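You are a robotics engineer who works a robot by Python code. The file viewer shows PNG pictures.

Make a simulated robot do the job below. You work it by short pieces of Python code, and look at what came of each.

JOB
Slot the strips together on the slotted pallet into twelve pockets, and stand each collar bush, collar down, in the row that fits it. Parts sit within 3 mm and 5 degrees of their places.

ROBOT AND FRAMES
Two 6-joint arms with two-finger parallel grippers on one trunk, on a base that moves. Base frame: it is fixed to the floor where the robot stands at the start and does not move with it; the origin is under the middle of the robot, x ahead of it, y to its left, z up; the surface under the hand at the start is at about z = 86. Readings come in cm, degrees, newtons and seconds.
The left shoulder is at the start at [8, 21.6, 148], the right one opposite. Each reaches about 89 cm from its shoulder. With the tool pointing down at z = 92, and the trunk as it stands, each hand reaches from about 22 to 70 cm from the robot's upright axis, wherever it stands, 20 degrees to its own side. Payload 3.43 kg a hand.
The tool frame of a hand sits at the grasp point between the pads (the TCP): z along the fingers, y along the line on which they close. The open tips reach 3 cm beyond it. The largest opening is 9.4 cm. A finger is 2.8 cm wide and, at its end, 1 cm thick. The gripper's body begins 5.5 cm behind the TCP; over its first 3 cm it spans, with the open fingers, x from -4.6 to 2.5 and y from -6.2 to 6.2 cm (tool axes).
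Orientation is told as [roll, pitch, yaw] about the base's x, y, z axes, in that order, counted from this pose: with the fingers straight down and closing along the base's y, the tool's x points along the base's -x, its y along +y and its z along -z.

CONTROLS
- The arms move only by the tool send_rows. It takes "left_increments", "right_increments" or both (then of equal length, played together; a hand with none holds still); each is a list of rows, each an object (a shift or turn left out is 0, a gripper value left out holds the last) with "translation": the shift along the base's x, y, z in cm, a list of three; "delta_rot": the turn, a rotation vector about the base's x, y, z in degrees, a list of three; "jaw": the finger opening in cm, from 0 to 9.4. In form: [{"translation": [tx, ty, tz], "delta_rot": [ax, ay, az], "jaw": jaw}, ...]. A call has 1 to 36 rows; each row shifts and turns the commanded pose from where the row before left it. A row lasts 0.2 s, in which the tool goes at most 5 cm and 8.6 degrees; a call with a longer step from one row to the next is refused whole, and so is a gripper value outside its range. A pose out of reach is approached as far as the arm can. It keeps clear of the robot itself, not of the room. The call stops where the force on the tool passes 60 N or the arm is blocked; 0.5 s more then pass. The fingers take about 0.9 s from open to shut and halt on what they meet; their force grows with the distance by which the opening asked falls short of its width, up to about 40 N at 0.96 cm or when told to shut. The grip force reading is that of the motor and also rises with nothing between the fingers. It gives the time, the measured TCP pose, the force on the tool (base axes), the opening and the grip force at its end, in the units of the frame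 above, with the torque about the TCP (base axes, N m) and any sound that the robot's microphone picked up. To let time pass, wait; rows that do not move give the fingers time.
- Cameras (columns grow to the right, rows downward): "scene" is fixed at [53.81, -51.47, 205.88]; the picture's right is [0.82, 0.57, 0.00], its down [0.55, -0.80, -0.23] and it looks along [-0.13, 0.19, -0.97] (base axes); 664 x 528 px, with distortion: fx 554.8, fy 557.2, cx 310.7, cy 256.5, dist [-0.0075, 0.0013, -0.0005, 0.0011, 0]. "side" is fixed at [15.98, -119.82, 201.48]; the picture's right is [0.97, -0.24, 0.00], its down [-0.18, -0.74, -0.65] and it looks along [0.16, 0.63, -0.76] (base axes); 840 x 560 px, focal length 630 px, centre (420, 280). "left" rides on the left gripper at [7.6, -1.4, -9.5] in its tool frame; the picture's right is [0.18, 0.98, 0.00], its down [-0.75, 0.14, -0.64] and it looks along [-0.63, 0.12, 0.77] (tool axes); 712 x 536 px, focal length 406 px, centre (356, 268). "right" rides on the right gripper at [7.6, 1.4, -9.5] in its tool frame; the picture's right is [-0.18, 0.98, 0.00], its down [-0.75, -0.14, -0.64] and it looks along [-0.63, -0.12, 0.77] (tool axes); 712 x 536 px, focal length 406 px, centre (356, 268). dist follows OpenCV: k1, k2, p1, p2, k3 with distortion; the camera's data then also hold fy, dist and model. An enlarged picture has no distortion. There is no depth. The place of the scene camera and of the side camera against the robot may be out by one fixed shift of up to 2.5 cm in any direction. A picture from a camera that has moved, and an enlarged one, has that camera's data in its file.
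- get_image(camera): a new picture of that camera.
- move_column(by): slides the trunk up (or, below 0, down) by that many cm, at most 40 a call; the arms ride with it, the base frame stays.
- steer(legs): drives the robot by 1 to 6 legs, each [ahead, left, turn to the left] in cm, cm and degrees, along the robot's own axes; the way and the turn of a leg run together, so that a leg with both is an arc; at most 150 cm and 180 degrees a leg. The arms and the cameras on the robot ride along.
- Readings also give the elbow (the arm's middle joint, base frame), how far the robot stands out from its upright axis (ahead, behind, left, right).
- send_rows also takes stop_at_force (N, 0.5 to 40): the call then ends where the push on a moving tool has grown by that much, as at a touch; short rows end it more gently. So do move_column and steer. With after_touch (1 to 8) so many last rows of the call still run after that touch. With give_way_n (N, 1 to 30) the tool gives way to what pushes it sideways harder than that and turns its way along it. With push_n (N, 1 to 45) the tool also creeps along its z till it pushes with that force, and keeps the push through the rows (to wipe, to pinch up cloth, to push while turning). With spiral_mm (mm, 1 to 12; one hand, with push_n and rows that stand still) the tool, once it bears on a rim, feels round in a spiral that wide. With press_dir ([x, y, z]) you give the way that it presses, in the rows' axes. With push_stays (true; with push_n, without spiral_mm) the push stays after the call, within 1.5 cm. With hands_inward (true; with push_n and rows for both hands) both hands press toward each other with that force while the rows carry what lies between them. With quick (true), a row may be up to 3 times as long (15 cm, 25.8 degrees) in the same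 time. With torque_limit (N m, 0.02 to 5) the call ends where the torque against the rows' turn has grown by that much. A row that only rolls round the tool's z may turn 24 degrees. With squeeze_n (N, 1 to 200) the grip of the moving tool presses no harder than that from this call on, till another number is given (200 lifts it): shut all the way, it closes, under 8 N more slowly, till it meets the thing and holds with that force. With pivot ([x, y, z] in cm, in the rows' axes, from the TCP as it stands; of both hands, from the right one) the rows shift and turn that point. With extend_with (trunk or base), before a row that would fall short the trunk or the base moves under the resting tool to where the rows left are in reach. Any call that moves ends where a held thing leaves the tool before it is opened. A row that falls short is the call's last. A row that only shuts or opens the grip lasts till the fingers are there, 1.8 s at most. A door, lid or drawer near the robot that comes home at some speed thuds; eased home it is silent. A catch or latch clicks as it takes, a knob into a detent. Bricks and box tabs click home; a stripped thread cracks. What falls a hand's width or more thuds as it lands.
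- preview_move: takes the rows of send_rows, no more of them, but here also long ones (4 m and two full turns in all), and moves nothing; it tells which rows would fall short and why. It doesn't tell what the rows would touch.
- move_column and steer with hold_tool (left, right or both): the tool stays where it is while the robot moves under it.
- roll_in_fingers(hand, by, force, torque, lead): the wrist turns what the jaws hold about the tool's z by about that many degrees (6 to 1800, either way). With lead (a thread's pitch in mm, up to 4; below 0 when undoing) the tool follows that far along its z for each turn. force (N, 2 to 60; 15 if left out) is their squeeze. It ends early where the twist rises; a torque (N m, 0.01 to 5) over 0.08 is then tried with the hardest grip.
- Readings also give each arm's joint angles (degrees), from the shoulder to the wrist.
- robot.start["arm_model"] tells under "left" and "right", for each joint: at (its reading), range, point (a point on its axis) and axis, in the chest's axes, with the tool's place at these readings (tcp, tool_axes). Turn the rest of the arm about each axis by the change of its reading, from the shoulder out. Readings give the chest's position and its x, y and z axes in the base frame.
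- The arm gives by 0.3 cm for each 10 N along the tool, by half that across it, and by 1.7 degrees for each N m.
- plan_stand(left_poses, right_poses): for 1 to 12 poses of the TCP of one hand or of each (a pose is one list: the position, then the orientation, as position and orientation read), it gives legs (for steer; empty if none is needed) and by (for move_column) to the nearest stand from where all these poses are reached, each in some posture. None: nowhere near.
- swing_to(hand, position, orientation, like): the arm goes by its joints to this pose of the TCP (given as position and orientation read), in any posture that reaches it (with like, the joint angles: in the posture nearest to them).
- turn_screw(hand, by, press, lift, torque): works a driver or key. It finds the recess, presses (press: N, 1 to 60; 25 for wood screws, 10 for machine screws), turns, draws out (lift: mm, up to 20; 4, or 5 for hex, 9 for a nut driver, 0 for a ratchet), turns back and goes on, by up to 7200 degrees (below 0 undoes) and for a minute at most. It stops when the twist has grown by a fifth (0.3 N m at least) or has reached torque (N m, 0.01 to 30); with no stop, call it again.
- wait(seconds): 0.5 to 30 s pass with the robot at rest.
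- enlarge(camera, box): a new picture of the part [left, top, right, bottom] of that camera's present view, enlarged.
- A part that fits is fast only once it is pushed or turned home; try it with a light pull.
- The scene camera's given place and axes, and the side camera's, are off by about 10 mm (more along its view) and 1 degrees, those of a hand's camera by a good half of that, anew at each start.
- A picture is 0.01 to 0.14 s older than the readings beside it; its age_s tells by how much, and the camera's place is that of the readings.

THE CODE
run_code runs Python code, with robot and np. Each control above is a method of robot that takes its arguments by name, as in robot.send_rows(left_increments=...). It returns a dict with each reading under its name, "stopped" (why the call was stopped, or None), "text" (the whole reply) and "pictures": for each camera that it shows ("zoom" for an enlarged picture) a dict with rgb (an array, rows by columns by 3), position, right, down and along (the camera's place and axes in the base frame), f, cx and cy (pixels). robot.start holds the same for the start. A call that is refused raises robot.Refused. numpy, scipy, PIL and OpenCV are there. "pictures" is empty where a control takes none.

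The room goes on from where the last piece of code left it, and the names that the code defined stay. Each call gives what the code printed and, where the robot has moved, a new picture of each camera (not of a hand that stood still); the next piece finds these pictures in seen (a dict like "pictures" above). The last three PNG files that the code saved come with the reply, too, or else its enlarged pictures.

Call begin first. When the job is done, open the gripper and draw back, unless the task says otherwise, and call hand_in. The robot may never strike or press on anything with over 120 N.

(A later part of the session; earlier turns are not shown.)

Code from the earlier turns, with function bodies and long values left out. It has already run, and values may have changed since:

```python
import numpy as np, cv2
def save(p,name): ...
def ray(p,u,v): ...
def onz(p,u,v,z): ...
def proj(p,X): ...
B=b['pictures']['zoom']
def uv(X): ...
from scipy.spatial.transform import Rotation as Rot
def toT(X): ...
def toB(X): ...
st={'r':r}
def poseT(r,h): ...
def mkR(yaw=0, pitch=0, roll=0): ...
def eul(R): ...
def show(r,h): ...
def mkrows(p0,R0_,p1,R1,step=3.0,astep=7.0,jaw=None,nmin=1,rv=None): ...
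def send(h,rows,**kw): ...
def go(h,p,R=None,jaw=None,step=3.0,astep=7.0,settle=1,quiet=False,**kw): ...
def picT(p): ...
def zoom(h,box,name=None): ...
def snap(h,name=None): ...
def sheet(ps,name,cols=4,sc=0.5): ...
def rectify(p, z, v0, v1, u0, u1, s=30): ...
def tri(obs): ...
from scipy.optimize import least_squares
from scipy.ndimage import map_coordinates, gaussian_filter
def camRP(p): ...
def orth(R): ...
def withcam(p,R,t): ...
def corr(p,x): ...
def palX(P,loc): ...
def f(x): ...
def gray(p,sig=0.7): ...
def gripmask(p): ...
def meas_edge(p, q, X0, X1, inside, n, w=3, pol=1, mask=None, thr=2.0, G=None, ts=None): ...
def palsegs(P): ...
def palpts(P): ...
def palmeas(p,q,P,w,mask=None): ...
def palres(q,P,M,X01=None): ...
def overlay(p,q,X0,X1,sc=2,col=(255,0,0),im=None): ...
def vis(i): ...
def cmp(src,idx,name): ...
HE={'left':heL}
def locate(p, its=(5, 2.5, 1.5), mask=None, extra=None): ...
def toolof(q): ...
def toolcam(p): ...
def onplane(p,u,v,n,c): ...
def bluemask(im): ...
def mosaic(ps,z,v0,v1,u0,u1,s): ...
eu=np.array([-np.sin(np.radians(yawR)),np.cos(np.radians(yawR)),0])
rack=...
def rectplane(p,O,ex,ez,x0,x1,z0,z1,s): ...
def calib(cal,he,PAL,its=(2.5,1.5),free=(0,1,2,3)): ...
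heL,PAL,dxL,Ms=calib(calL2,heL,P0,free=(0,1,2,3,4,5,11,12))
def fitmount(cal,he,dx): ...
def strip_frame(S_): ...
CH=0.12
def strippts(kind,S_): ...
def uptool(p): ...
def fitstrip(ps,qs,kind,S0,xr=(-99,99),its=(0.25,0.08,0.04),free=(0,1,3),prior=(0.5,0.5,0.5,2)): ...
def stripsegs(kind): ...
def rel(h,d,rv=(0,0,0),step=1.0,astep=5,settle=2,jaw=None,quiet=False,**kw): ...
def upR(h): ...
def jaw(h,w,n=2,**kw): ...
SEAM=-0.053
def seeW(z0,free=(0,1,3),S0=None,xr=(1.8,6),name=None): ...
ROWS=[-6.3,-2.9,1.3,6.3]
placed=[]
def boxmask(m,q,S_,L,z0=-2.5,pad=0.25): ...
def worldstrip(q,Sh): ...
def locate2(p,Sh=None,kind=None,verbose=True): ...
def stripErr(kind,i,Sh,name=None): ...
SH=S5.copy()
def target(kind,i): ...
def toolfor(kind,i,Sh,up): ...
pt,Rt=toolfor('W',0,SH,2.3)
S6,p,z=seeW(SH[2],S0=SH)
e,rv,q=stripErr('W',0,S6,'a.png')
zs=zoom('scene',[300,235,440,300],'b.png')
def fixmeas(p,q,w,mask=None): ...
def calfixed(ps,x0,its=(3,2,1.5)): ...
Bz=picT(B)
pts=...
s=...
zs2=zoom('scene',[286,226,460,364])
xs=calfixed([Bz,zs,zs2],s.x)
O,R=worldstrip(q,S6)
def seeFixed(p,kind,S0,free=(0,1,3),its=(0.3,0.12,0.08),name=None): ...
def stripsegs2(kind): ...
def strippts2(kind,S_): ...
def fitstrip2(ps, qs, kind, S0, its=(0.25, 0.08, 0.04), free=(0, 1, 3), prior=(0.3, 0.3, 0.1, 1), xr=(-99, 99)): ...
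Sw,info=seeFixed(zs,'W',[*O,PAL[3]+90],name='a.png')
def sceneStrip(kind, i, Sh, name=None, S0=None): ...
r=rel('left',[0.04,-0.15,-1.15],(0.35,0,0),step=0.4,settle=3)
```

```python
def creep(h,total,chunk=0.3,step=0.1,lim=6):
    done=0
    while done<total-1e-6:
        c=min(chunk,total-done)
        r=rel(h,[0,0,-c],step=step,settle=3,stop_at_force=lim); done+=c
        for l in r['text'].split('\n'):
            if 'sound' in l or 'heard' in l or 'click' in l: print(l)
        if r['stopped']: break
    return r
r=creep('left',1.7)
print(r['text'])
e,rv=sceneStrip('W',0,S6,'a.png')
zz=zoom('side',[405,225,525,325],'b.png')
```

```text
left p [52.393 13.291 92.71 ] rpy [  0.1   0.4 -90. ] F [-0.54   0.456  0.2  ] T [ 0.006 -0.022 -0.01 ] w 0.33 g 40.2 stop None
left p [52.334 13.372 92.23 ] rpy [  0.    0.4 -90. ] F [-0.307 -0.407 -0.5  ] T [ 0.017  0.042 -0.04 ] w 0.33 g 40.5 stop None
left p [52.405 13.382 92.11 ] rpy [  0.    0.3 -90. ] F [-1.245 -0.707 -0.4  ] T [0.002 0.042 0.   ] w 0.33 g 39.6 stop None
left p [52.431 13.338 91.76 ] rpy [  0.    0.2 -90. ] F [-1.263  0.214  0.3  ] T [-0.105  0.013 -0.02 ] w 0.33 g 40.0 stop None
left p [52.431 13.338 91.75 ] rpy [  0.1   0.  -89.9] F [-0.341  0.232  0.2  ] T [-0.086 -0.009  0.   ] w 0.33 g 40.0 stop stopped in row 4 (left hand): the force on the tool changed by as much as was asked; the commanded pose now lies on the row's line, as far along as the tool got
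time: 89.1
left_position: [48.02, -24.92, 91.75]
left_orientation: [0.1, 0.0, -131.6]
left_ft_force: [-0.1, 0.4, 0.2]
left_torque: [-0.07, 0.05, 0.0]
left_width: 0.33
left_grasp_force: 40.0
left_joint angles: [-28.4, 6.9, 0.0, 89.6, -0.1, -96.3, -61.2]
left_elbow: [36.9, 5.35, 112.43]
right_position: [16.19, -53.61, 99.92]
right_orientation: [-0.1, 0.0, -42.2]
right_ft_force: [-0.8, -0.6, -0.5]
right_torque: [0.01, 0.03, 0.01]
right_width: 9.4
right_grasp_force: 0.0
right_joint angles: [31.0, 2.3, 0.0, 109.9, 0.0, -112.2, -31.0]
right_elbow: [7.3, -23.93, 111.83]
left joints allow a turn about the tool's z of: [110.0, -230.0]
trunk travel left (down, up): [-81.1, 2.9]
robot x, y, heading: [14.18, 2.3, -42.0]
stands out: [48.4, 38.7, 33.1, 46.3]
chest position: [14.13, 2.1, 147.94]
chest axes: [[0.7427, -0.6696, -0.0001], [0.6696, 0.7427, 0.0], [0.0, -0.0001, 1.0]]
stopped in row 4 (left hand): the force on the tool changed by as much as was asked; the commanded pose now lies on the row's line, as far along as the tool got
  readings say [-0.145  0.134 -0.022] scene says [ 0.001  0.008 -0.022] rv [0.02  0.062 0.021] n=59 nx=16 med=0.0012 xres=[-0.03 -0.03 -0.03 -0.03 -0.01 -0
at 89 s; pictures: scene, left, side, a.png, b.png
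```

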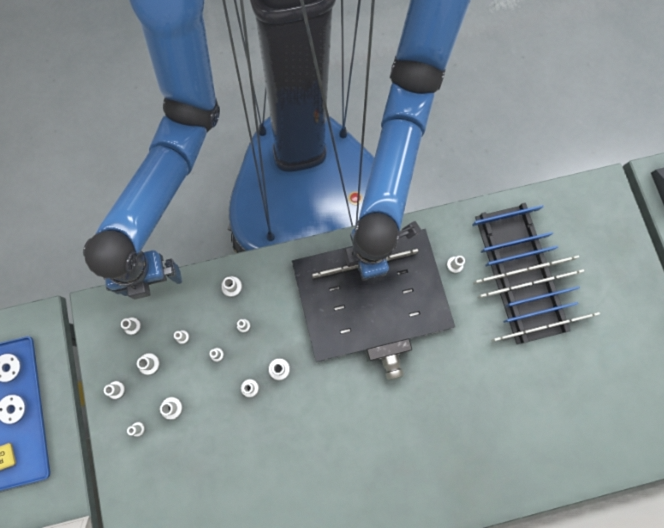

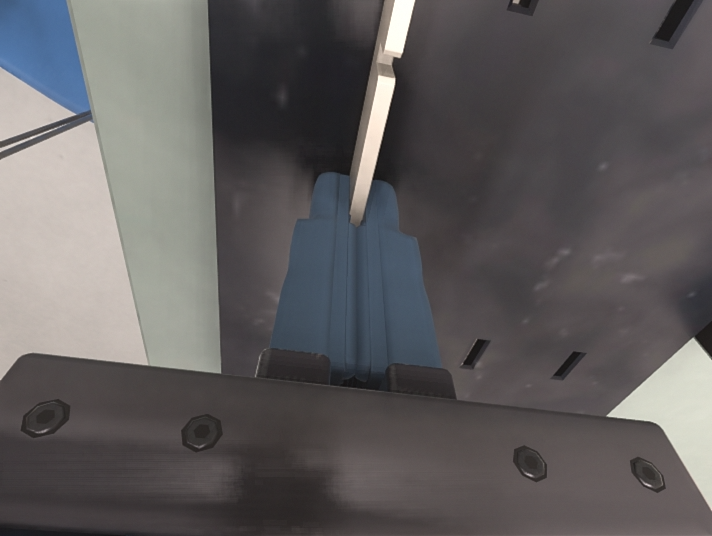

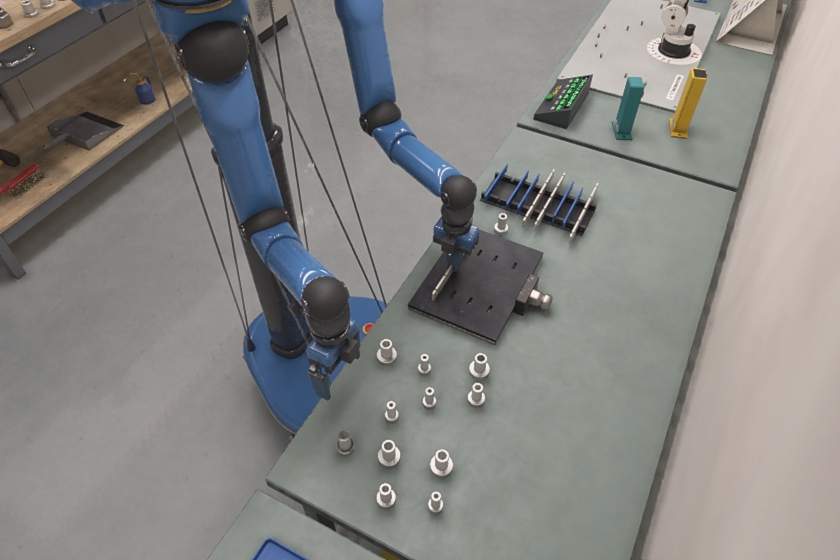

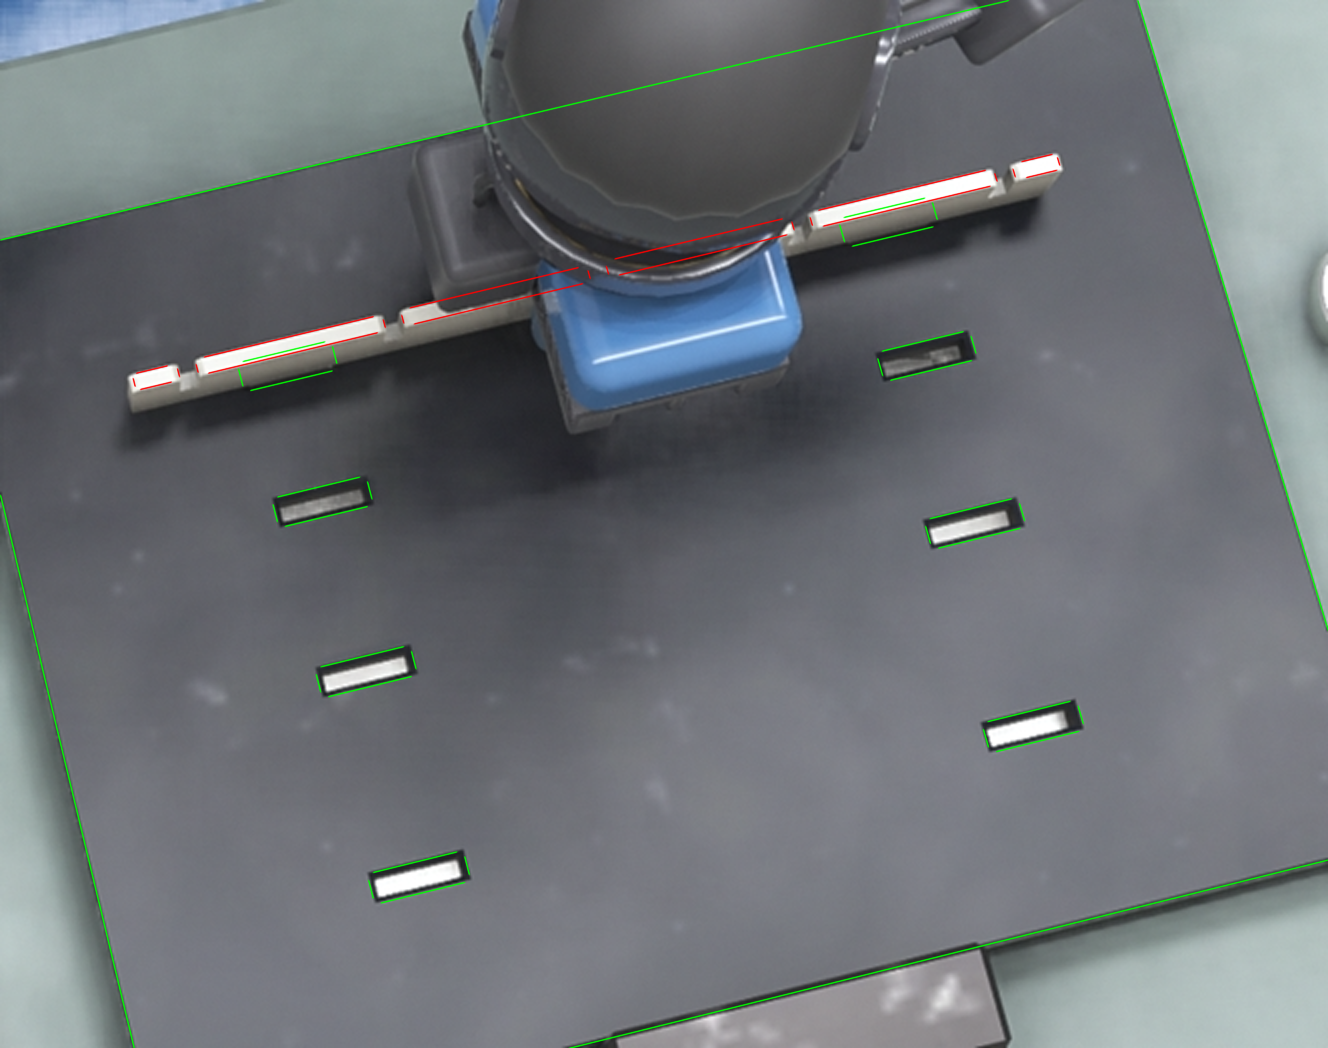

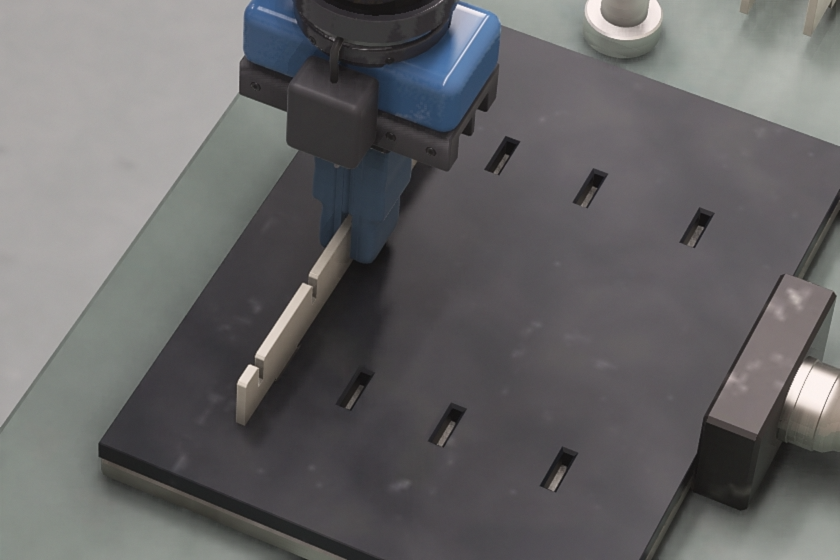

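```python
r=rel('left',[0,0,-0.6],step=0.1,settle=2,stop_at_force=12)
r=jaw('left',1.8,2)
r=rel('left',[0,0,3.5],step=1.0,settle=0,quiet=True)
placed.append(('W',np.r_[target('W',0)[0],target('W',0)[1]]))
def hoverRack(key,yaw,du=0):
    p0=poseT(st['r'],'left')[0]
    if p0[2]<96.5: r=rel('left',[0,0,97.5-p0[2]],step=2,settle=0,quiet=True)
    P=np.array([*rack[key],97.5])+du*eu
    r=go('left',P,mkR(yaw+0.15),step=3.5,settle=0,quiet=True)
    r=rel('left',np.r_[P[:2],95]-poseT(r,'left')[0],step=1.5,settle=3)
    return r
def pickW(key):
    r=hoverRack(key,-90)
    h=90.45-poseT(r,'left')[0][2]
    S2,p,z=seeW(h,free=(0,1,2,3),xr=(-5.5,6),name='a.png')
    assert abs(S2[2]-h)<0.3 and abs(S2[1])<0.5 and abs(S2[0])<0.4 and abs(S2[3])<1.5
    d=upR('left')@np.array([S2[0],S2[1]+0.04,(S2[2]+h)/2+0.72])
    r=rel('left',d,(0,0,S2[3]-0.3),step=0.5,stop_at_force=8)
    assert not r['stopped']
    S3,p,z=seeW(-0.7,free=(0,1,2,3),xr=(-5.5,6))
    if abs(S3[1]+0.04)>0.06:
        r=rel('left',upR('left')@np.array([0,S3[1]+0.04,0]),settle=3)
        S3,p,z=seeW(-0.7,free=(0,1,2,3),xr=(-5.5,6))
    assert abs(S3[1]+0.04)<0.1
    r=jaw('left',0,3)
    r=rel('left',[0,0,1.2],step=0.3,stop_at_force=12)
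    assert not r['stopped']
    r=rel('left',[0,0,6.5],step=1.5)
    S5,p,z=seeW(S3[2],S0=S3,name='b.png')
    return S5
SH=pickW('W1')
```

```text
left p [52.445 13.337 91.75 ] rpy [  0.    0.  -89.9] F [-0.99   1.261  0.5  ] T [-0.015  0.107  0.   ] w 0.33 g 39.6 stop stopped in row 7 (left hand): the force on the tool changed by as much as was asked; the commanded pose now lies on the row's line, as far along as the tool got
left p [52.443 13.295 91.79 ] rpy [  0.    0.  -89.9] F [ 0.406  0.897 -0.5  ] T [0.015 0.013 0.01 ] w 1.81 g 0.0 stop None
left p [61.698 46.922 95.16 ] rpy [  0.   -0.1 -89.8] F [-0.149 -0.133 -0.4  ] T [-0.001 -0.014 -0.02 ] w 1.81 g 0.1 stop None
strip [-0.074  0.149 -4.263  0.325] n=109 nx=5 med=0.0034 xres=[ 0.01  0.   -0.   -0.   -0.  ]
Traceback (most recent call last):
  File "code29", line 32, in <module>
    SH=pickW('W1')
  File "code29", line 17, in pickW
    assert abs(S2[2]-h)<0.3 and abs(S2[1])<0.5 and abs(S2[0])<0.4 and abs(S2[3])<1.5
           ^^^^^^^^^^^^^^^^^^^^^^^^^^^^^^^^^^^^^^^^^^^^^^^^^^^^^^^^^^^^^^^^^^^^^^^^^
AssertionError
at 98 s; pictures: scene, left, side, a.png
```

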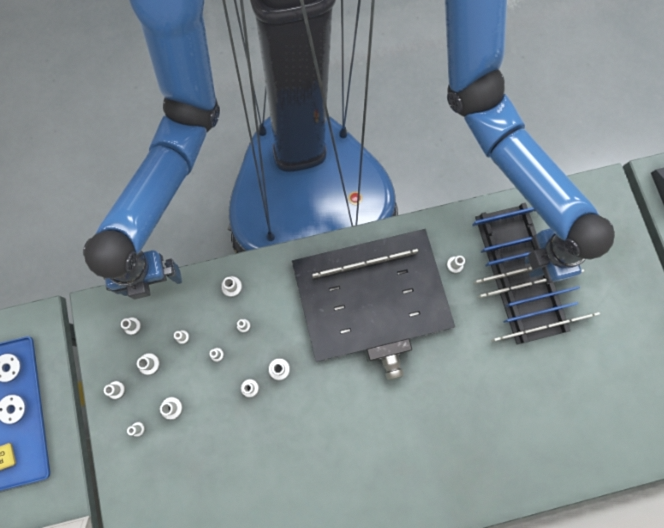

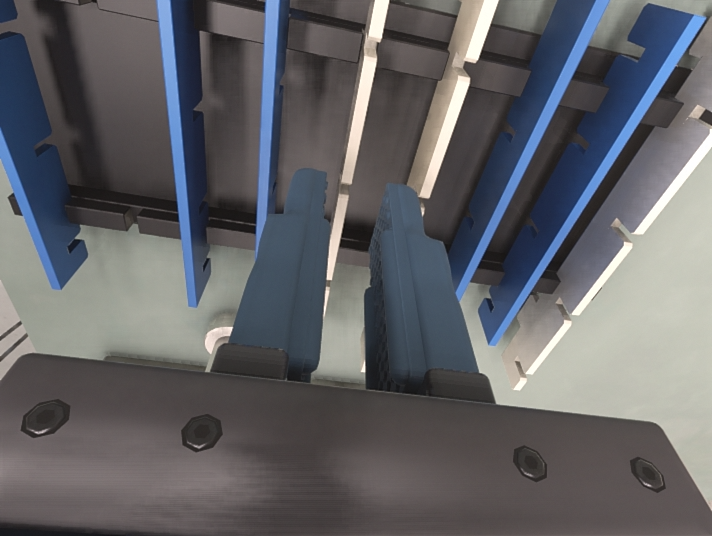

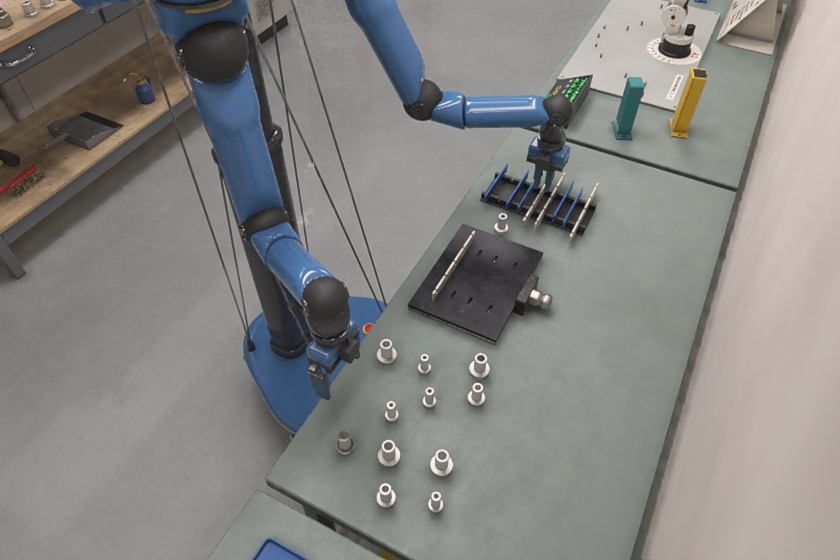

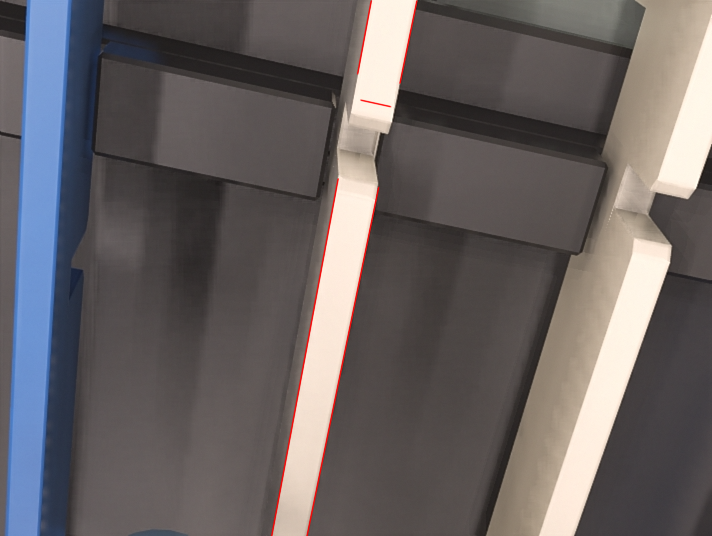

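```python
def seeW(z0,free=(0,1,3),S0=None,xr=(1.8,6),name=None):
    p=snap('left'); z=zoom('left',[260,0,480,170]); q=uptool(z)
    if S0 is None: S0=[0,SEAM,z0,0]
    S0=np.array(S0,float)
    S_,info=fitstrip([z],[q],'W',S0,xr=(1.8,4.2),its=(0.4,0.15,0.05),free=(1,3))
    # notch outline: strongest bright-to-dark step toward -x on the far side of the top face
    O,R=strip_frame(S_); xs=np.arange(6.0,4.3,-0.01); G=gray(z,1.0)
    pr=np.mean([map_coordinates(G,(proj(q,np.stack([xs,0*xs+y,0*xs-CH],1)@R.T+O)-0.5).T[::-1],order=1,mode='nearest') for y in(-0.17,-0.14,-0.1,0)],0)
    g=pr[:-8]-pr[8:]; k=np.argmax(g); S_[0]+=xs[k+4]-5.225
    S_,info=fitstrip([z],[q],'W',S_,xr=(1.8,6),its=(0.1,0.06,0.04))
    if xr[0]<1.5 or 2 in free: S_,info=fitstrip([z,p],[q,uptool(p)],'W',S_,xr=xr,its=(0.1,0.06,0.04),free=free)
    print('strip',S_,info[:80])
    if name: save(overlay(z,q,*strippts('W',S_)[:2],sc=1),name)
    return S_,p,z
def pickW(key,hover=True):
    r=hoverRack(key,-90) if hover else st['r']
    h=90.45-poseT(r,'left')[0][2]
    S2,p,z=seeW(h,free=(0,1,2,3),xr=(-5.5,6),name='a.png')
    assert abs(S2[2]-h)<0.3 and abs(S2[1])<0.5 and abs(S2[0])<0.6 and abs(S2[3])<1.5
    d=upR('left')@np.array([S2[0],S2[1]+0.04,(S2[2]+h)/2+0.72])
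    r=rel('left',d,(0,0,S2[3]-0.3),step=0.5,stop_at_force=8)
    assert not r['stopped']
    S3,p,z=seeW(-0.7,free=(0,1,2,3),xr=(-5.5,6))
    if abs(S3[1]+0.04)>0.06:
        r=rel('left',upR('left')@np.array([0,S3[1]+0.04,0]),settle=3)
        S3,p,z=seeW(-0.7,free=(0,1,2,3),xr=(-5.5,6))
    assert abs(S3[1]+0.04)<0.1
    r=jaw('left',0,3)
    r=rel('left',[0,0,1.2],step=0.3,stop_at_force=12)
    assert not r['stopped']
    r=rel('left',[0,0,6.5],step=1.5)
    S5,p,z=seeW(S3[2],S0=S3,name='b.png')
    return S5
def align(kind,i,SH,up):
    pt,Rt=toolfor(kind,i,SH,up+1.0)
    r=go('left',[pt[0],pt[1],poseT(st['r'],'left')[0][2]],Rt,step=2.5,settle=1,quiet=True)
    r=rel('left',pt-poseT(r,'left')[0],step=1.5,settle=3)
    e,rv=sceneStrip(kind,i,SH)
    assert np.abs(e[:2]).max()<0.5
    for it in range(4):
        rvv=np.where(np.abs(rv)>0.15,rv*0.7,0)
        r=rel('left',e+[0,0,up] if it==0 else [e[0],e[1],0],rvv,step=0.4,settle=3,stop_at_force=6)
        assert not r['stopped']
        e,rv=sceneStrip(kind,i,SH,'c.png')
        if np.abs(e[:2]).max()<0.045 and abs(rv[2])<0.25: break
    return e,rv
SH=pickW('W1',False)
e,rv=align('W',1,SH,1.15)
```

```text
strip [-0.354  0.123 -4.584  0.328] n=122 nx=18 med=0.0049 xres=[-0.01 -0.    0.01 -0.   -0.01  0.   -0.   -0.   -0.
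left p [61.615 46.714 91.01 ] rpy [  0.   -0.1 -89.8] F [-0.706  0.041  1.2  ] T [ 0.027 -0.03   0.   ] w 1.81 g 0.0 stop None
strip [ 0.034  0.02  -0.628  0.304] n=112 nx=20 med=0.0043 xres=[-0.01 -0.01 -0.01  0.01  0.01 -0.   -0.01 -0.01 -0.
left p [61.581 46.723 91.02 ] rpy [  0.   -0.1 -89.8] F [-0.673  0.605  0.4  ] T [-0.019  0.037 -0.01 ] w 0.33 g 39.8 stop None
left p [61.532 46.627 92.18 ] rpy [  0.   -0.1 -89.8] F [ 0.274 -0.157 -0.4  ] T [-0.002 -0.028  0.   ] w 0.33 g 40.1 stop None
left p [61.46  46.603 98.67 ] rpy [  0.   -0.1 -89.8] F [-0.623  0.248 -0.7  ] T [ 0.037  0.019 -0.01 ] w 0.33 g 39.4 stop None
strip [ 0.019 -0.032 -0.628  0.303] n=25 nx=5 med=0.0016 xres=[-0.01 -0.01 -0.    0.02  0.02]
left p [55.637 13.543 93.61 ] rpy [  0.   -0.1 -89.8] F [-0.73  -0.383  0.1  ] T [0.008 0.021 0.04 ] w 0.33 g 40.2 stop None
  readings say [ 0.053  0.066 -1.953] scene says [ 0.049 -0.015 -1.953] rv [ 0.091 -0.042  0.019] n=53 nx=12 med=0.0013 xres=[-0.01 -0.01 -0.01 -0.01  0.01 -0
left p [55.787 13.555 92.99 ] rpy [  0.   -0.1 -89.8] F [ 0.141 -0.008 -1.2  ] T [-0.036 -0.005 -0.01 ] w 0.33 g 40.2 stop None
  readings say [-0.031  0.1   -1.298] scene says [-0.008  0.012 -1.298] rv [-0.069  0.008  0.018] n=55 nx=14 med=0.0013 xres=[-0.01 -0.01 -0.01 -0.01  0.02 -0
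at 110 s; pictures: scene, left, side, a.png, b.png, c.png
```

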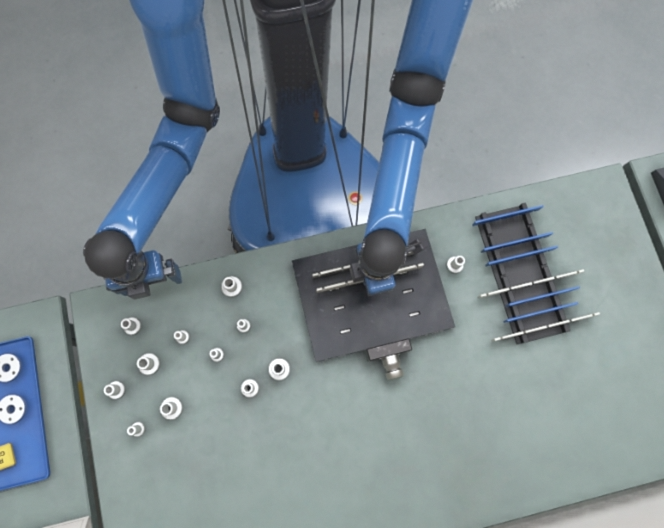

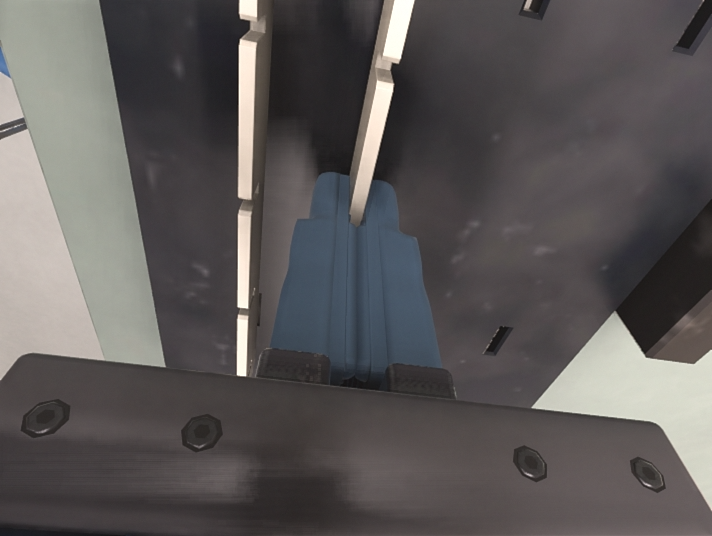

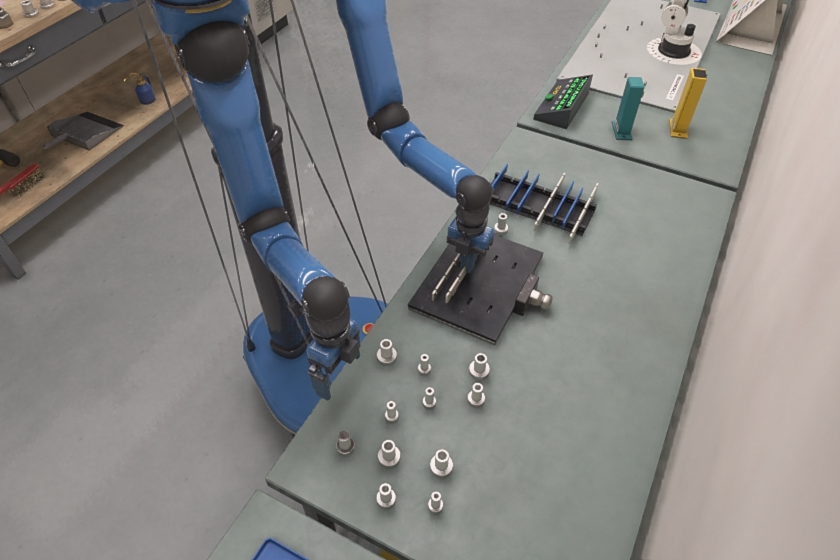

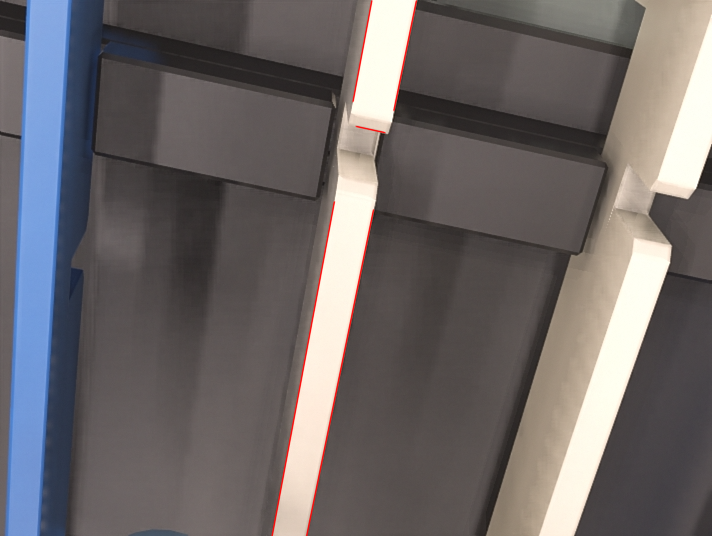

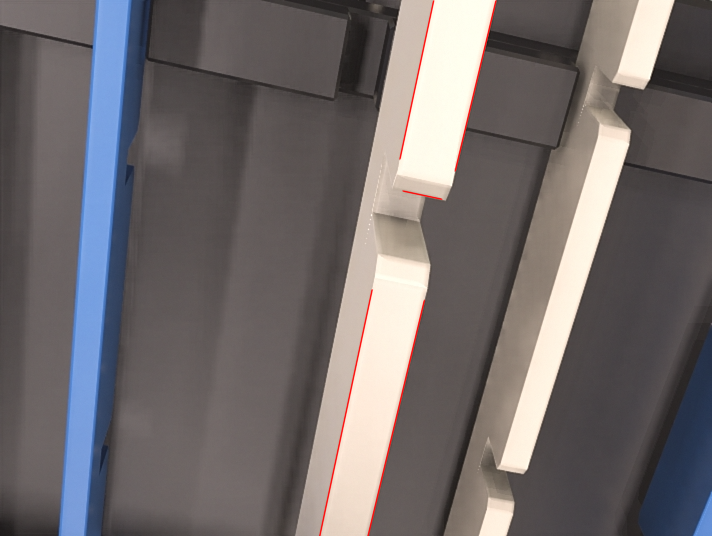

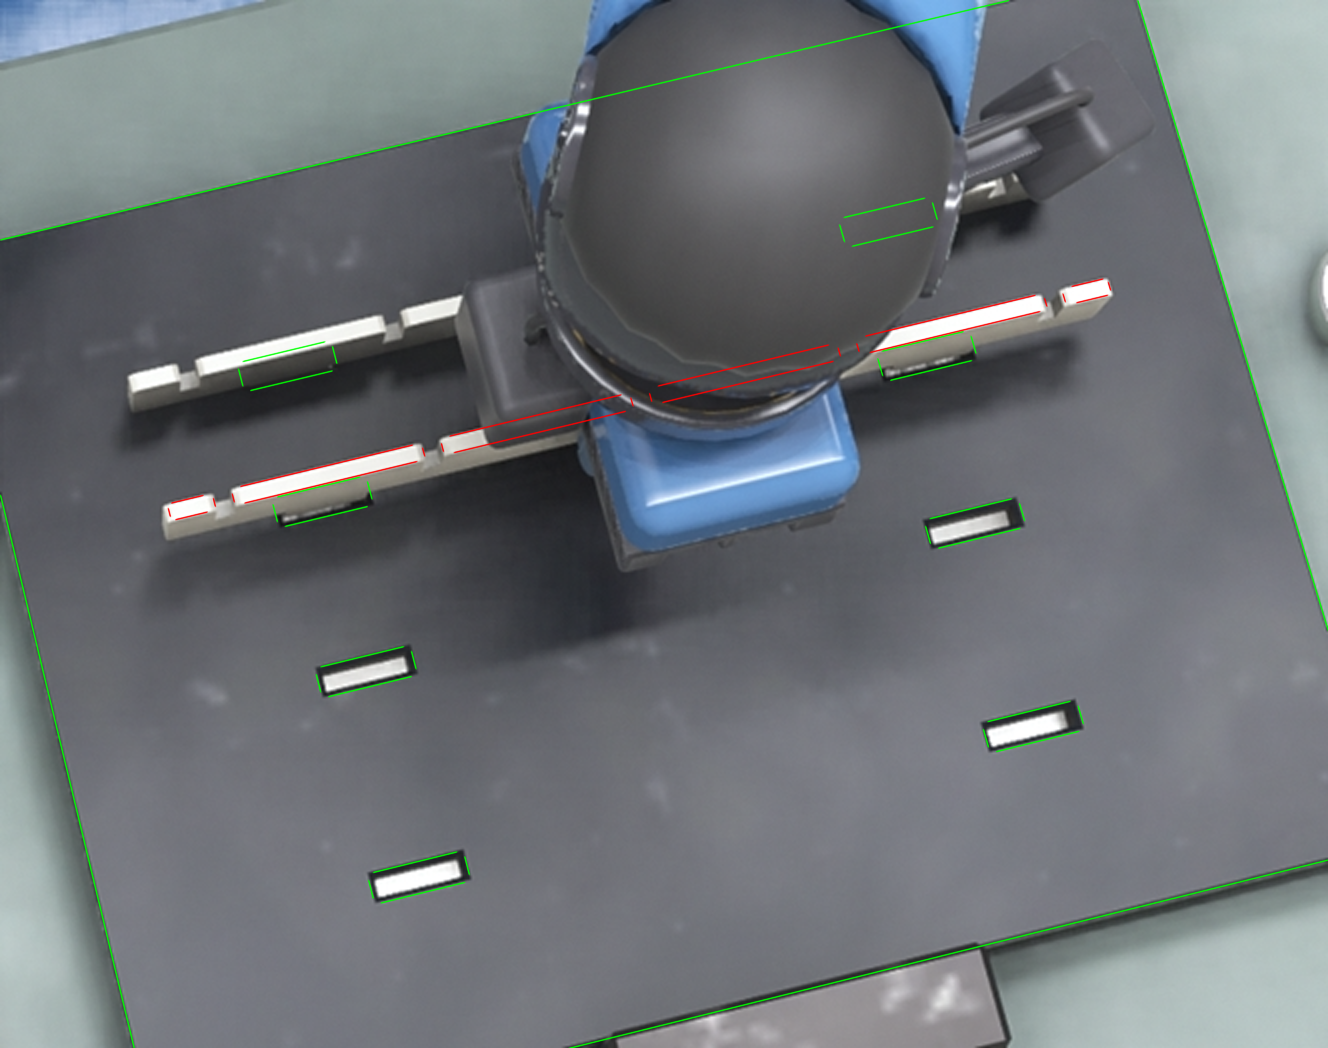

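```python
def seatW(i,SH,e):
    r=rel('left',[0,0,e[2]-0.6],step=0.1,settle=3,stop_at_force=8); 
    e,rv=sceneStrip('W',i,SH)
    assert r['stopped'] and e[2]>-0.2
    r=jaw('left',1.8,2)
    r=rel('left',[0,0,3.5],step=1.0,settle=0,quiet=True)
    placed.append(('W',np.r_[target('W',i)[0],target('W',i)[1]]))
seatW(1,SH,e)
SH=pickW('W2')
e,rv=align('W',2,SH,1.15)
```

```text
left p [55.609 13.424 91.78 ] rpy [  0.   -0.1 -89.8] F [-0.067  0.075  0.6  ] T [ 0.077 -0.012 -0.01 ] w 0.33 g 39.7 stop stopped in row 16 (left hand): the force on the tool changed by as much as was asked; the commanded pose now lies on the row's line, as far along as the tool got
  readings say [ 0.121  0.122 -0.123] scene says [ 0.041  0.005 -0.123] rv [0.    0.045 0.04 ] n=53 nx=12 med=0.0014 xres=[-0.01 -0.01 -0.01 -0.01  0.01  0
left p [55.623 13.423 91.75 ] rpy [  0.   -0.1 -89.8] F [ 0.141 -0.008 -0.2  ] T [ 0.042 -0.002  0.01 ] w 1.83 g 0.1 stop None
left p [64.823 46.812 95.09 ] rpy [ -0.1   0.3 -90. ] F [-0.631  0.107  0.2  ] T [-0.012  0.029 -0.03 ] w 1.83 g 0.1 stop None
strip [-0.245  0.171 -4.731  0.395] n=120 nx=19 med=0.0038 xres=[-0.01 -0.    0.   -0.   -0.    0.   -0.   -0.   -0.
left p [64.546 46.566 91.05 ] rpy [ -0.1   0.3 -90. ] F [-0.232 -0.341 -0.4  ] T [-0.013  0.015  0.   ] w 1.83 g 0.1 stop None
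strip [-0.045 -0.149 -0.604  0.39 ] n=111 nx=20 med=0.0039 xres=[-0.   -0.01 -0.    0.02 -0.    0.   -0.   -0.   -0.
left p [64.602 46.549 91.1  ] rpy [ -0.1   0.3 -90. ] F [-0.008 -0.141  0.8  ] T [-0.013  0.015  0.01 ] w 1.83 g 0.1 stop None
strip [-0.045 -0.013 -0.661  0.382] n=109 nx=19 med=0.0034 xres=[-0.   -0.    0.    0.   -0.   -0.01 -0.    0.    0.
left p [64.631 46.561 91.07 ] rpy [ -0.1   0.3 -90. ] F [ 0.115  0.772 -0.1  ] T [-0.028  0.002  0.03 ] w 0.32 g 39.7 stop None
left p [64.754 46.604 92.25 ] rpy [ -0.1   0.3 -90. ] F [ 0.257  0.764 -0.3  ] T [-0.008 -0.021  0.01 ] w 0.32 g 39.9 stop None
left p [64.767 46.589 98.82 ] rpy [ -0.1   0.3 -90. ] F [0.432 0.117 0.1  ] T [ 0.01   0.049 -0.01 ] w 0.32 g 39.9 stop None
strip [-0.052 -0.034 -0.661  0.328] n=25 nx=5 med=0.0020 xres=[-0.01 -0.01  0.02  0.01 -0.  ]
left p [60.05  13.791 93.81 ] rpy [ -0.2   0.  -89.9] F [ 0.05  -0.357 -0.7  ] T [0.022 0.006 0.   ] w 0.32 g 40.0 stop None
  readings say [-0.146 -0.036 -2.056] scene says [-0.005 -0.163 -2.056] rv [ 0.06  -0.22   0.046] n=46 nx=12 med=0.0012 xres=[-0.   -0.   -0.   -0.   -0.01 -0
left p [60.149 13.545 93.04 ] rpy [ -0.2   0.  -89.9] F [ 0.191 -0.365 -0.9  ] T [-0.007 -0.007  0.01 ] w 0.32 g 40.4 stop None
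  readings say [-0.196  0.126 -1.286] scene says [-0.123  0.031 -1.286] rv [ 0.061 -0.212  0.05 ] n=44 nx=10 med=0.0013 xres=[ 0.    0.    0.    0.   -0.01 -0
left p [59.927 13.628 92.99 ] rpy [  0.3  -0.1 -89.9] F [ 0.258 -0.44   0.2  ] T [ 0.042 -0.017 -0.02 ] w 0.32 g 40.0 stop None
  readings say [ 0.014  0.108 -1.234] scene says [ 0.056  0.044 -1.234] rv [0.127 0.401 0.066] n=49 nx=13 med=0.0011 xres=[-0.06 -0.06 -0.06 -0.06 -0.07 -0
left p [60.035 13.778 93.04 ] rpy [ -0.1   0.  -89.9] F [ 0.148  1.337 -0.1  ] T [ 0.006 -0.022  0.03 ] w 0.32 g 39.3 stop None
  readings say [-0.123 -0.011 -1.313] scene says [ 0.004 -0.081 -1.313] rv [ 0.089 -0.197  0.038] n=47 nx=13 med=0.0012 xres=[-0.06 -0.06 -0.06 -0.06  0.03 -0
left p [60.147 13.637 92.99 ] rpy [ -0.1   0.  -89.9] F [ 0.333 -0.373 -0.3  ] T [ 0.005 -0.036  0.02 ] w 0.32 g 39.7 stop None
  readings say [-0.063 -0.005 -1.248] scene says [-0.017 -0.077 -1.248] rv [ 0.034 -0.336  0.041] n=45 nx=11 med=0.0008 xres=[-0.   -0.   -0.    0.    0.   -0
at 139 s; pictures: scene, left, side, a.png, b.png, c.png
```

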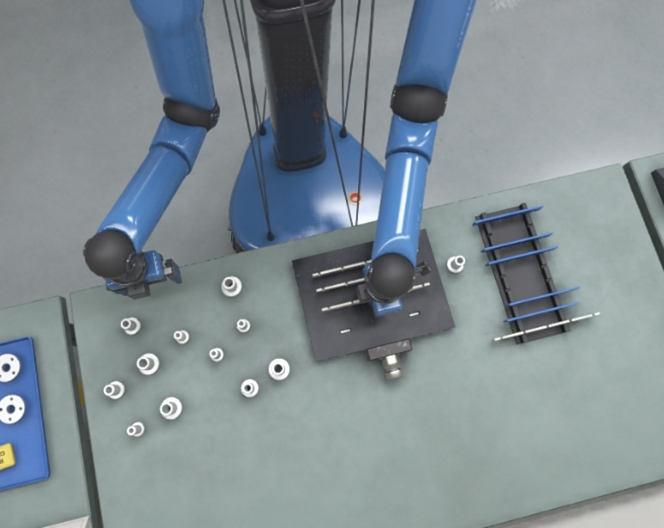

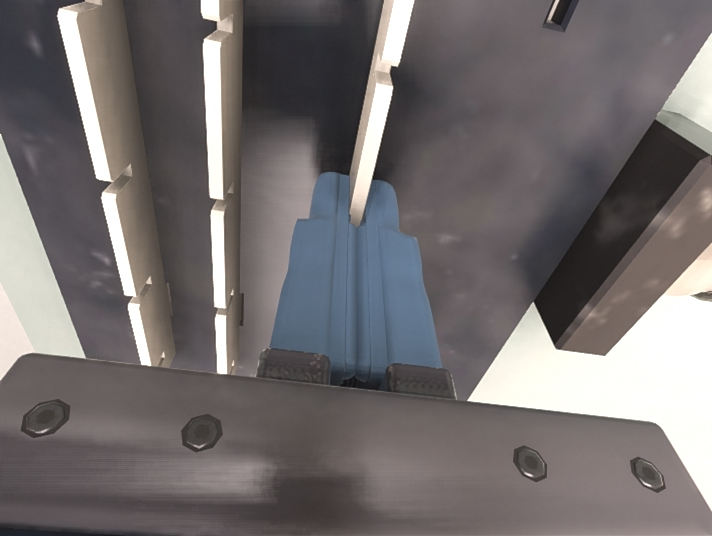

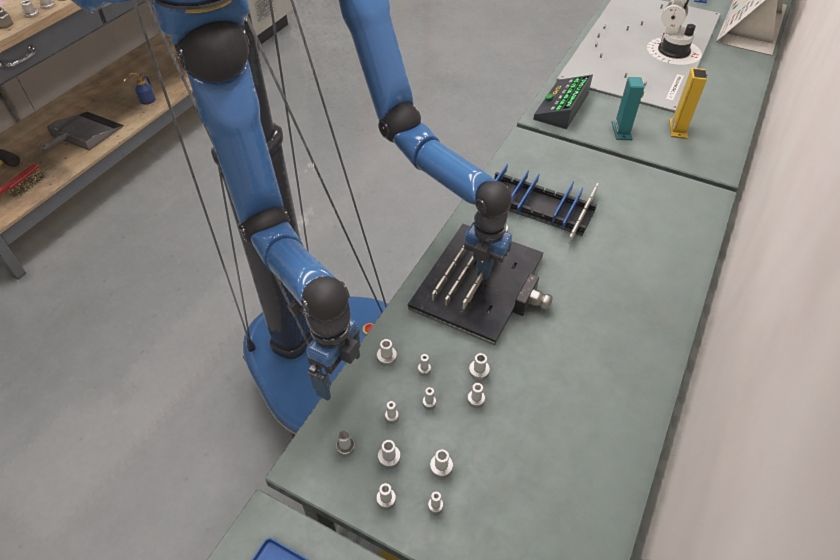

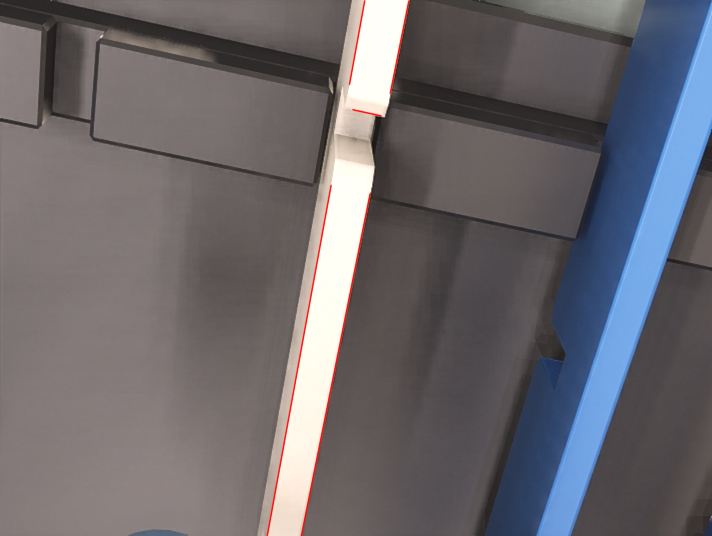

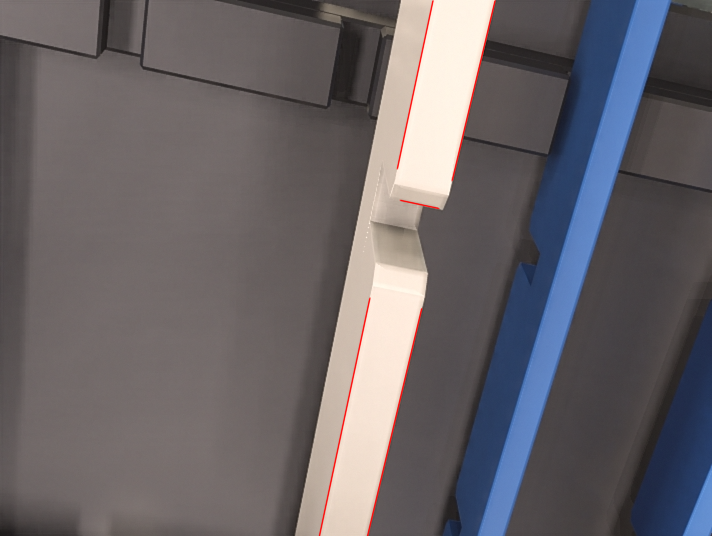

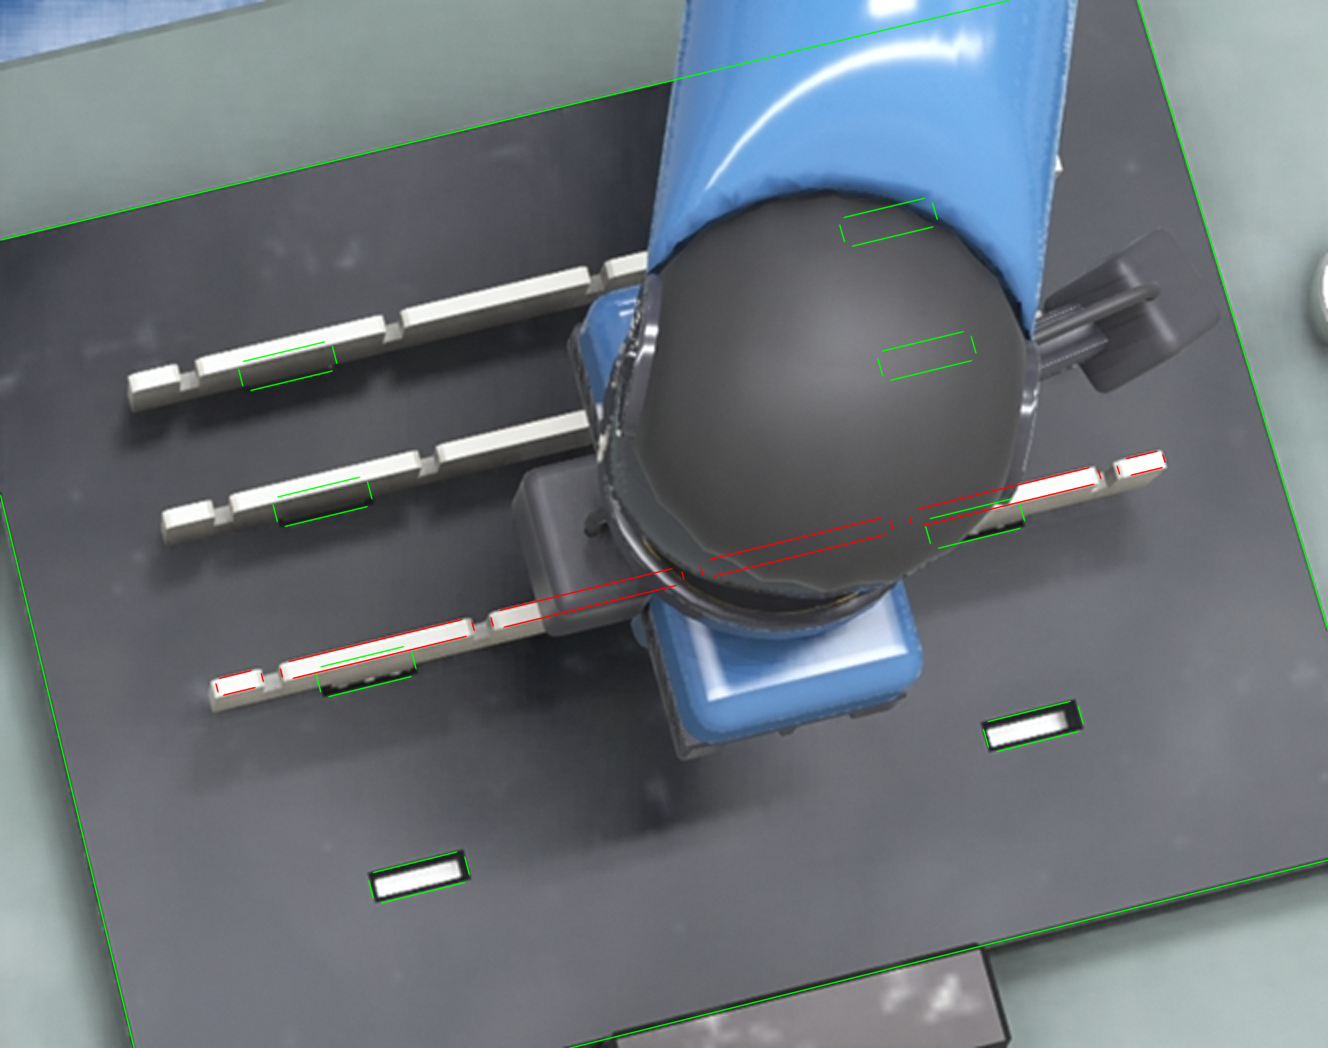

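```python
def align(kind,i,SH,up,tol=0.05):
    pt,Rt=toolfor(kind,i,SH,up+1.0)
    r=go('left',[pt[0],pt[1],poseT(st['r'],'left')[0][2]],Rt,step=2.5,settle=1,quiet=True)
    r=rel('left',pt-poseT(r,'left')[0],step=1.5,settle=3)
    e,rv=sceneStrip(kind,i,SH)
    assert np.abs(e[:2]).max()<0.5
    for it in range(5):
        rvv=np.where(np.abs(rv)>np.array([.35,.35,.2]),rv*0.5,0)
        r=rel('left',e+[0,0,up] if it==0 else [e[0]*.8,e[1]*.8,0],rvv,step=0.4,settle=3,stop_at_force=6)
        assert not r['stopped']
        e,rv=sceneStrip(kind,i,SH,'c.png')
        if np.abs(e[:2]).max()<tol and abs(rv[2])<0.25: break
    return e,rv
r=rel('left',[0,-0.07,-0.1],settle=3); e,rv=sceneStrip('W',2,SH)
assert np.abs(e[:2]).max()<0.09
seatW(2,SH,e)
SH=pickW('W3')
e,rv=align('W',3,SH,1.15)
```

```text
left p [60.024 13.715 93.02 ] rpy [ -0.1   0.  -89.9] F [-1.32  -0.774 -0.2  ] T [ 0.034 -0.023 -0.01 ] w 0.32 g 39.9 stop None
  readings say [-0.127  0.042 -1.184] scene says [-0.053  0.    -1.184] rv [ 0.084 -0.14   0.043] n=44 nx=10 med=0.0010 xres=[-0.   -0.   -0.    0.   -0.01 -0
left p [59.873 13.539 91.92 ] rpy [  0.1   0.3 -89.9] F [-1.869  0.745  1.   ] T [0.02  0.098 0.01 ] w 0.32 g 39.5 stop stopped in row 15 (left hand): the force on the tool changed by as much as was asked; the commanded pose now lies on the row's line, as far along as the tool got
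  readings say [-0.035  0.163 -0.136] scene says [ 0.006  0.02  -0.136] rv [-0.233  0.155  0.017] n=50 nx=13 med=0.0013 xres=[-0.02 -0.02 -0.02 -0.02  0.01 -0
left p [59.893 13.531 91.89 ] rpy [  0.1   0.3 -89.9] F [0.365 0.191 0.   ] T [ 0.021 -0.008 -0.01 ] w 1.83 g 0.1 stop None
left p [74.181 46.726 95.03 ] rpy [  0.2   0.  -89.9] F [ 1.055 -0.132 -0.1  ] T [ 0.021 -0.008 -0.02 ] w 1.83 g 0.1 stop None
strip [-0.142  0.202 -4.545  0.331] n=118 nx=17 med=0.0039 xres=[-0.01 -0.    0.   -0.    0.   -0.   -0.   -0.    0.
left p [73.872 46.652 91.56 ] rpy [  0.2   0.  -89.9] F [-0.308  0.797 -0.4  ] T [-0.007 -0.007  0.   ] w 1.83 g 0.0 stop None
strip [-0.043 -0.177 -1.292  0.305] n=112 nx=18 med=0.0033 xres=[-0.   -0.01 -0.    0.    0.   -0.   -0.    0.    0.
left p [73.876 46.467 91.78 ] rpy [  0.2   0.  -89.9] F [-0.157 -0.274 -0.1  ] T [ 0.008  0.021 -0.03 ] w 1.83 g 0.0 stop None
strip [ 0.089 -0.081 -1.352  0.315] n=108 nx=14 med=0.0032 xres=[-0.   -0.   -0.    0.    0.    0.   -0.   -0.    0.
left p [73.87  46.489 91.77 ] rpy [  0.1  -0.3 -90. ] F [-0.648 -0.175  0.9  ] T [ 0.071 -0.004  0.   ] w 0.28 g 39.9 stop None
left p [73.94  46.471 92.82 ] rpy [ -0.1  -0.4 -90. ] F [0.581 0.25  0.4  ] T [-0.007  0.007 -0.02 ] w 0.28 g 40.1 stop None
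left p [73.879 46.644 99.47 ] rpy [ -0.1  -0.4 -90. ] F [-0.157 -0.274 -0.7  ] T [ 0.007 -0.007 -0.01 ] w 0.28 g 40.1 stop None
strip [ 0.067 -0.033 -1.352  0.212] n=28 nx=5 med=0.0026 xres=[-0. -0.  0.  0.  0.]
left p [64.752 13.655 94.51 ] rpy [  0.   -0.1 -89.9] F [ 0.381  0.474 -1.   ] T [-0.007  0.007  0.01 ] w 0.28 g 40.5 stop None
  readings say [ 0.212 -0.028 -2.1  ] scene says [ 0.269 -0.198 -2.1  ] rv [ 0.161  0.139 -0.05 ] n=41 nx=10 med=0.0015 xres=[-0.02 -0.02 -0.02 -0.02  0.09  0
left p [65.125 13.612 93.59 ] rpy [  0.   -0.1 -89.9] F [-0.058  0.216 -0.6  ] T [-0.041  0.031  0.   ] w 0.28 g 40.8 stop None
  readings say [-0.193  0.057 -1.116] scene says [-0.145 -0.091 -1.116] rv [ 0.182  0.066 -0.059] n=41 nx=10 med=0.0024 xres=[-0.04 -0.04 -0.04 -0.04  0.   -0
left p [65.094 13.557 93.53 ] rpy [  0.   -0.1 -89.9] F [-0.042  0.498 -0.4  ] T [-0.002 -0.028  0.03 ] w 0.28 g 40.1 stop None
  readings say [-0.109  0.09  -1.094] scene says [-0.051 -0.027 -1.094] rv [ 0.152  0.049 -0.047] n=41 nx=9 med=0.0014 xres=[-0.01 -0.01 -0.01 -0.01  0.02  0.
left p [64.956 13.501 93.5  ] rpy [  0.   -0.1 -89.9] F [0.091 0.349 0.2  ] T [-0.027  0.03  -0.03 ] w 0.28 g 40.1 stop None
  readings say [-0.016  0.151 -1.079] scene says [ 0.062  0.07  -1.079] rv [ 0.152  0.073 -0.047] n=42 nx=10 med=0.0015 xres=[-0.05 -0.05 -0.05 -0.05  0.   -0
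left p [65.094 13.437 93.54 ] rpy [  0.   -0.1 -89.9] F [-0.68 -0.74 -0.4 ] T [ 0.012 -0.029  0.   ] w 0.28 g 39.5 stop None
  readings say [-0.171  0.12  -1.101] scene says [-0.093 -0.031 -1.101] rv [ 0.08   0.236 -0.055] n=41 nx=9 med=0.0015 xres=[-0.   -0.   -0.   -0.    0.02  0.
left p [64.973 13.422 93.51 ] rpy [  0.   -0.1 -89.9] F [-0.19  -0.839 -0.5  ] T [0.001 0.014 0.04 ] w 0.28 g 40.4 stop None
  readings say [ 0.015  0.162 -1.131] scene says [-0.015 -0.016 -1.131] rv [ 0.106  0.063 -0.054] n=41 nx=10 med=0.0014 xres=[-0.04 -0.04 -0.04 -0.04  0.01 -0
at 168 s; pictures: scene, left, side, a.png, b.png, c.png
```

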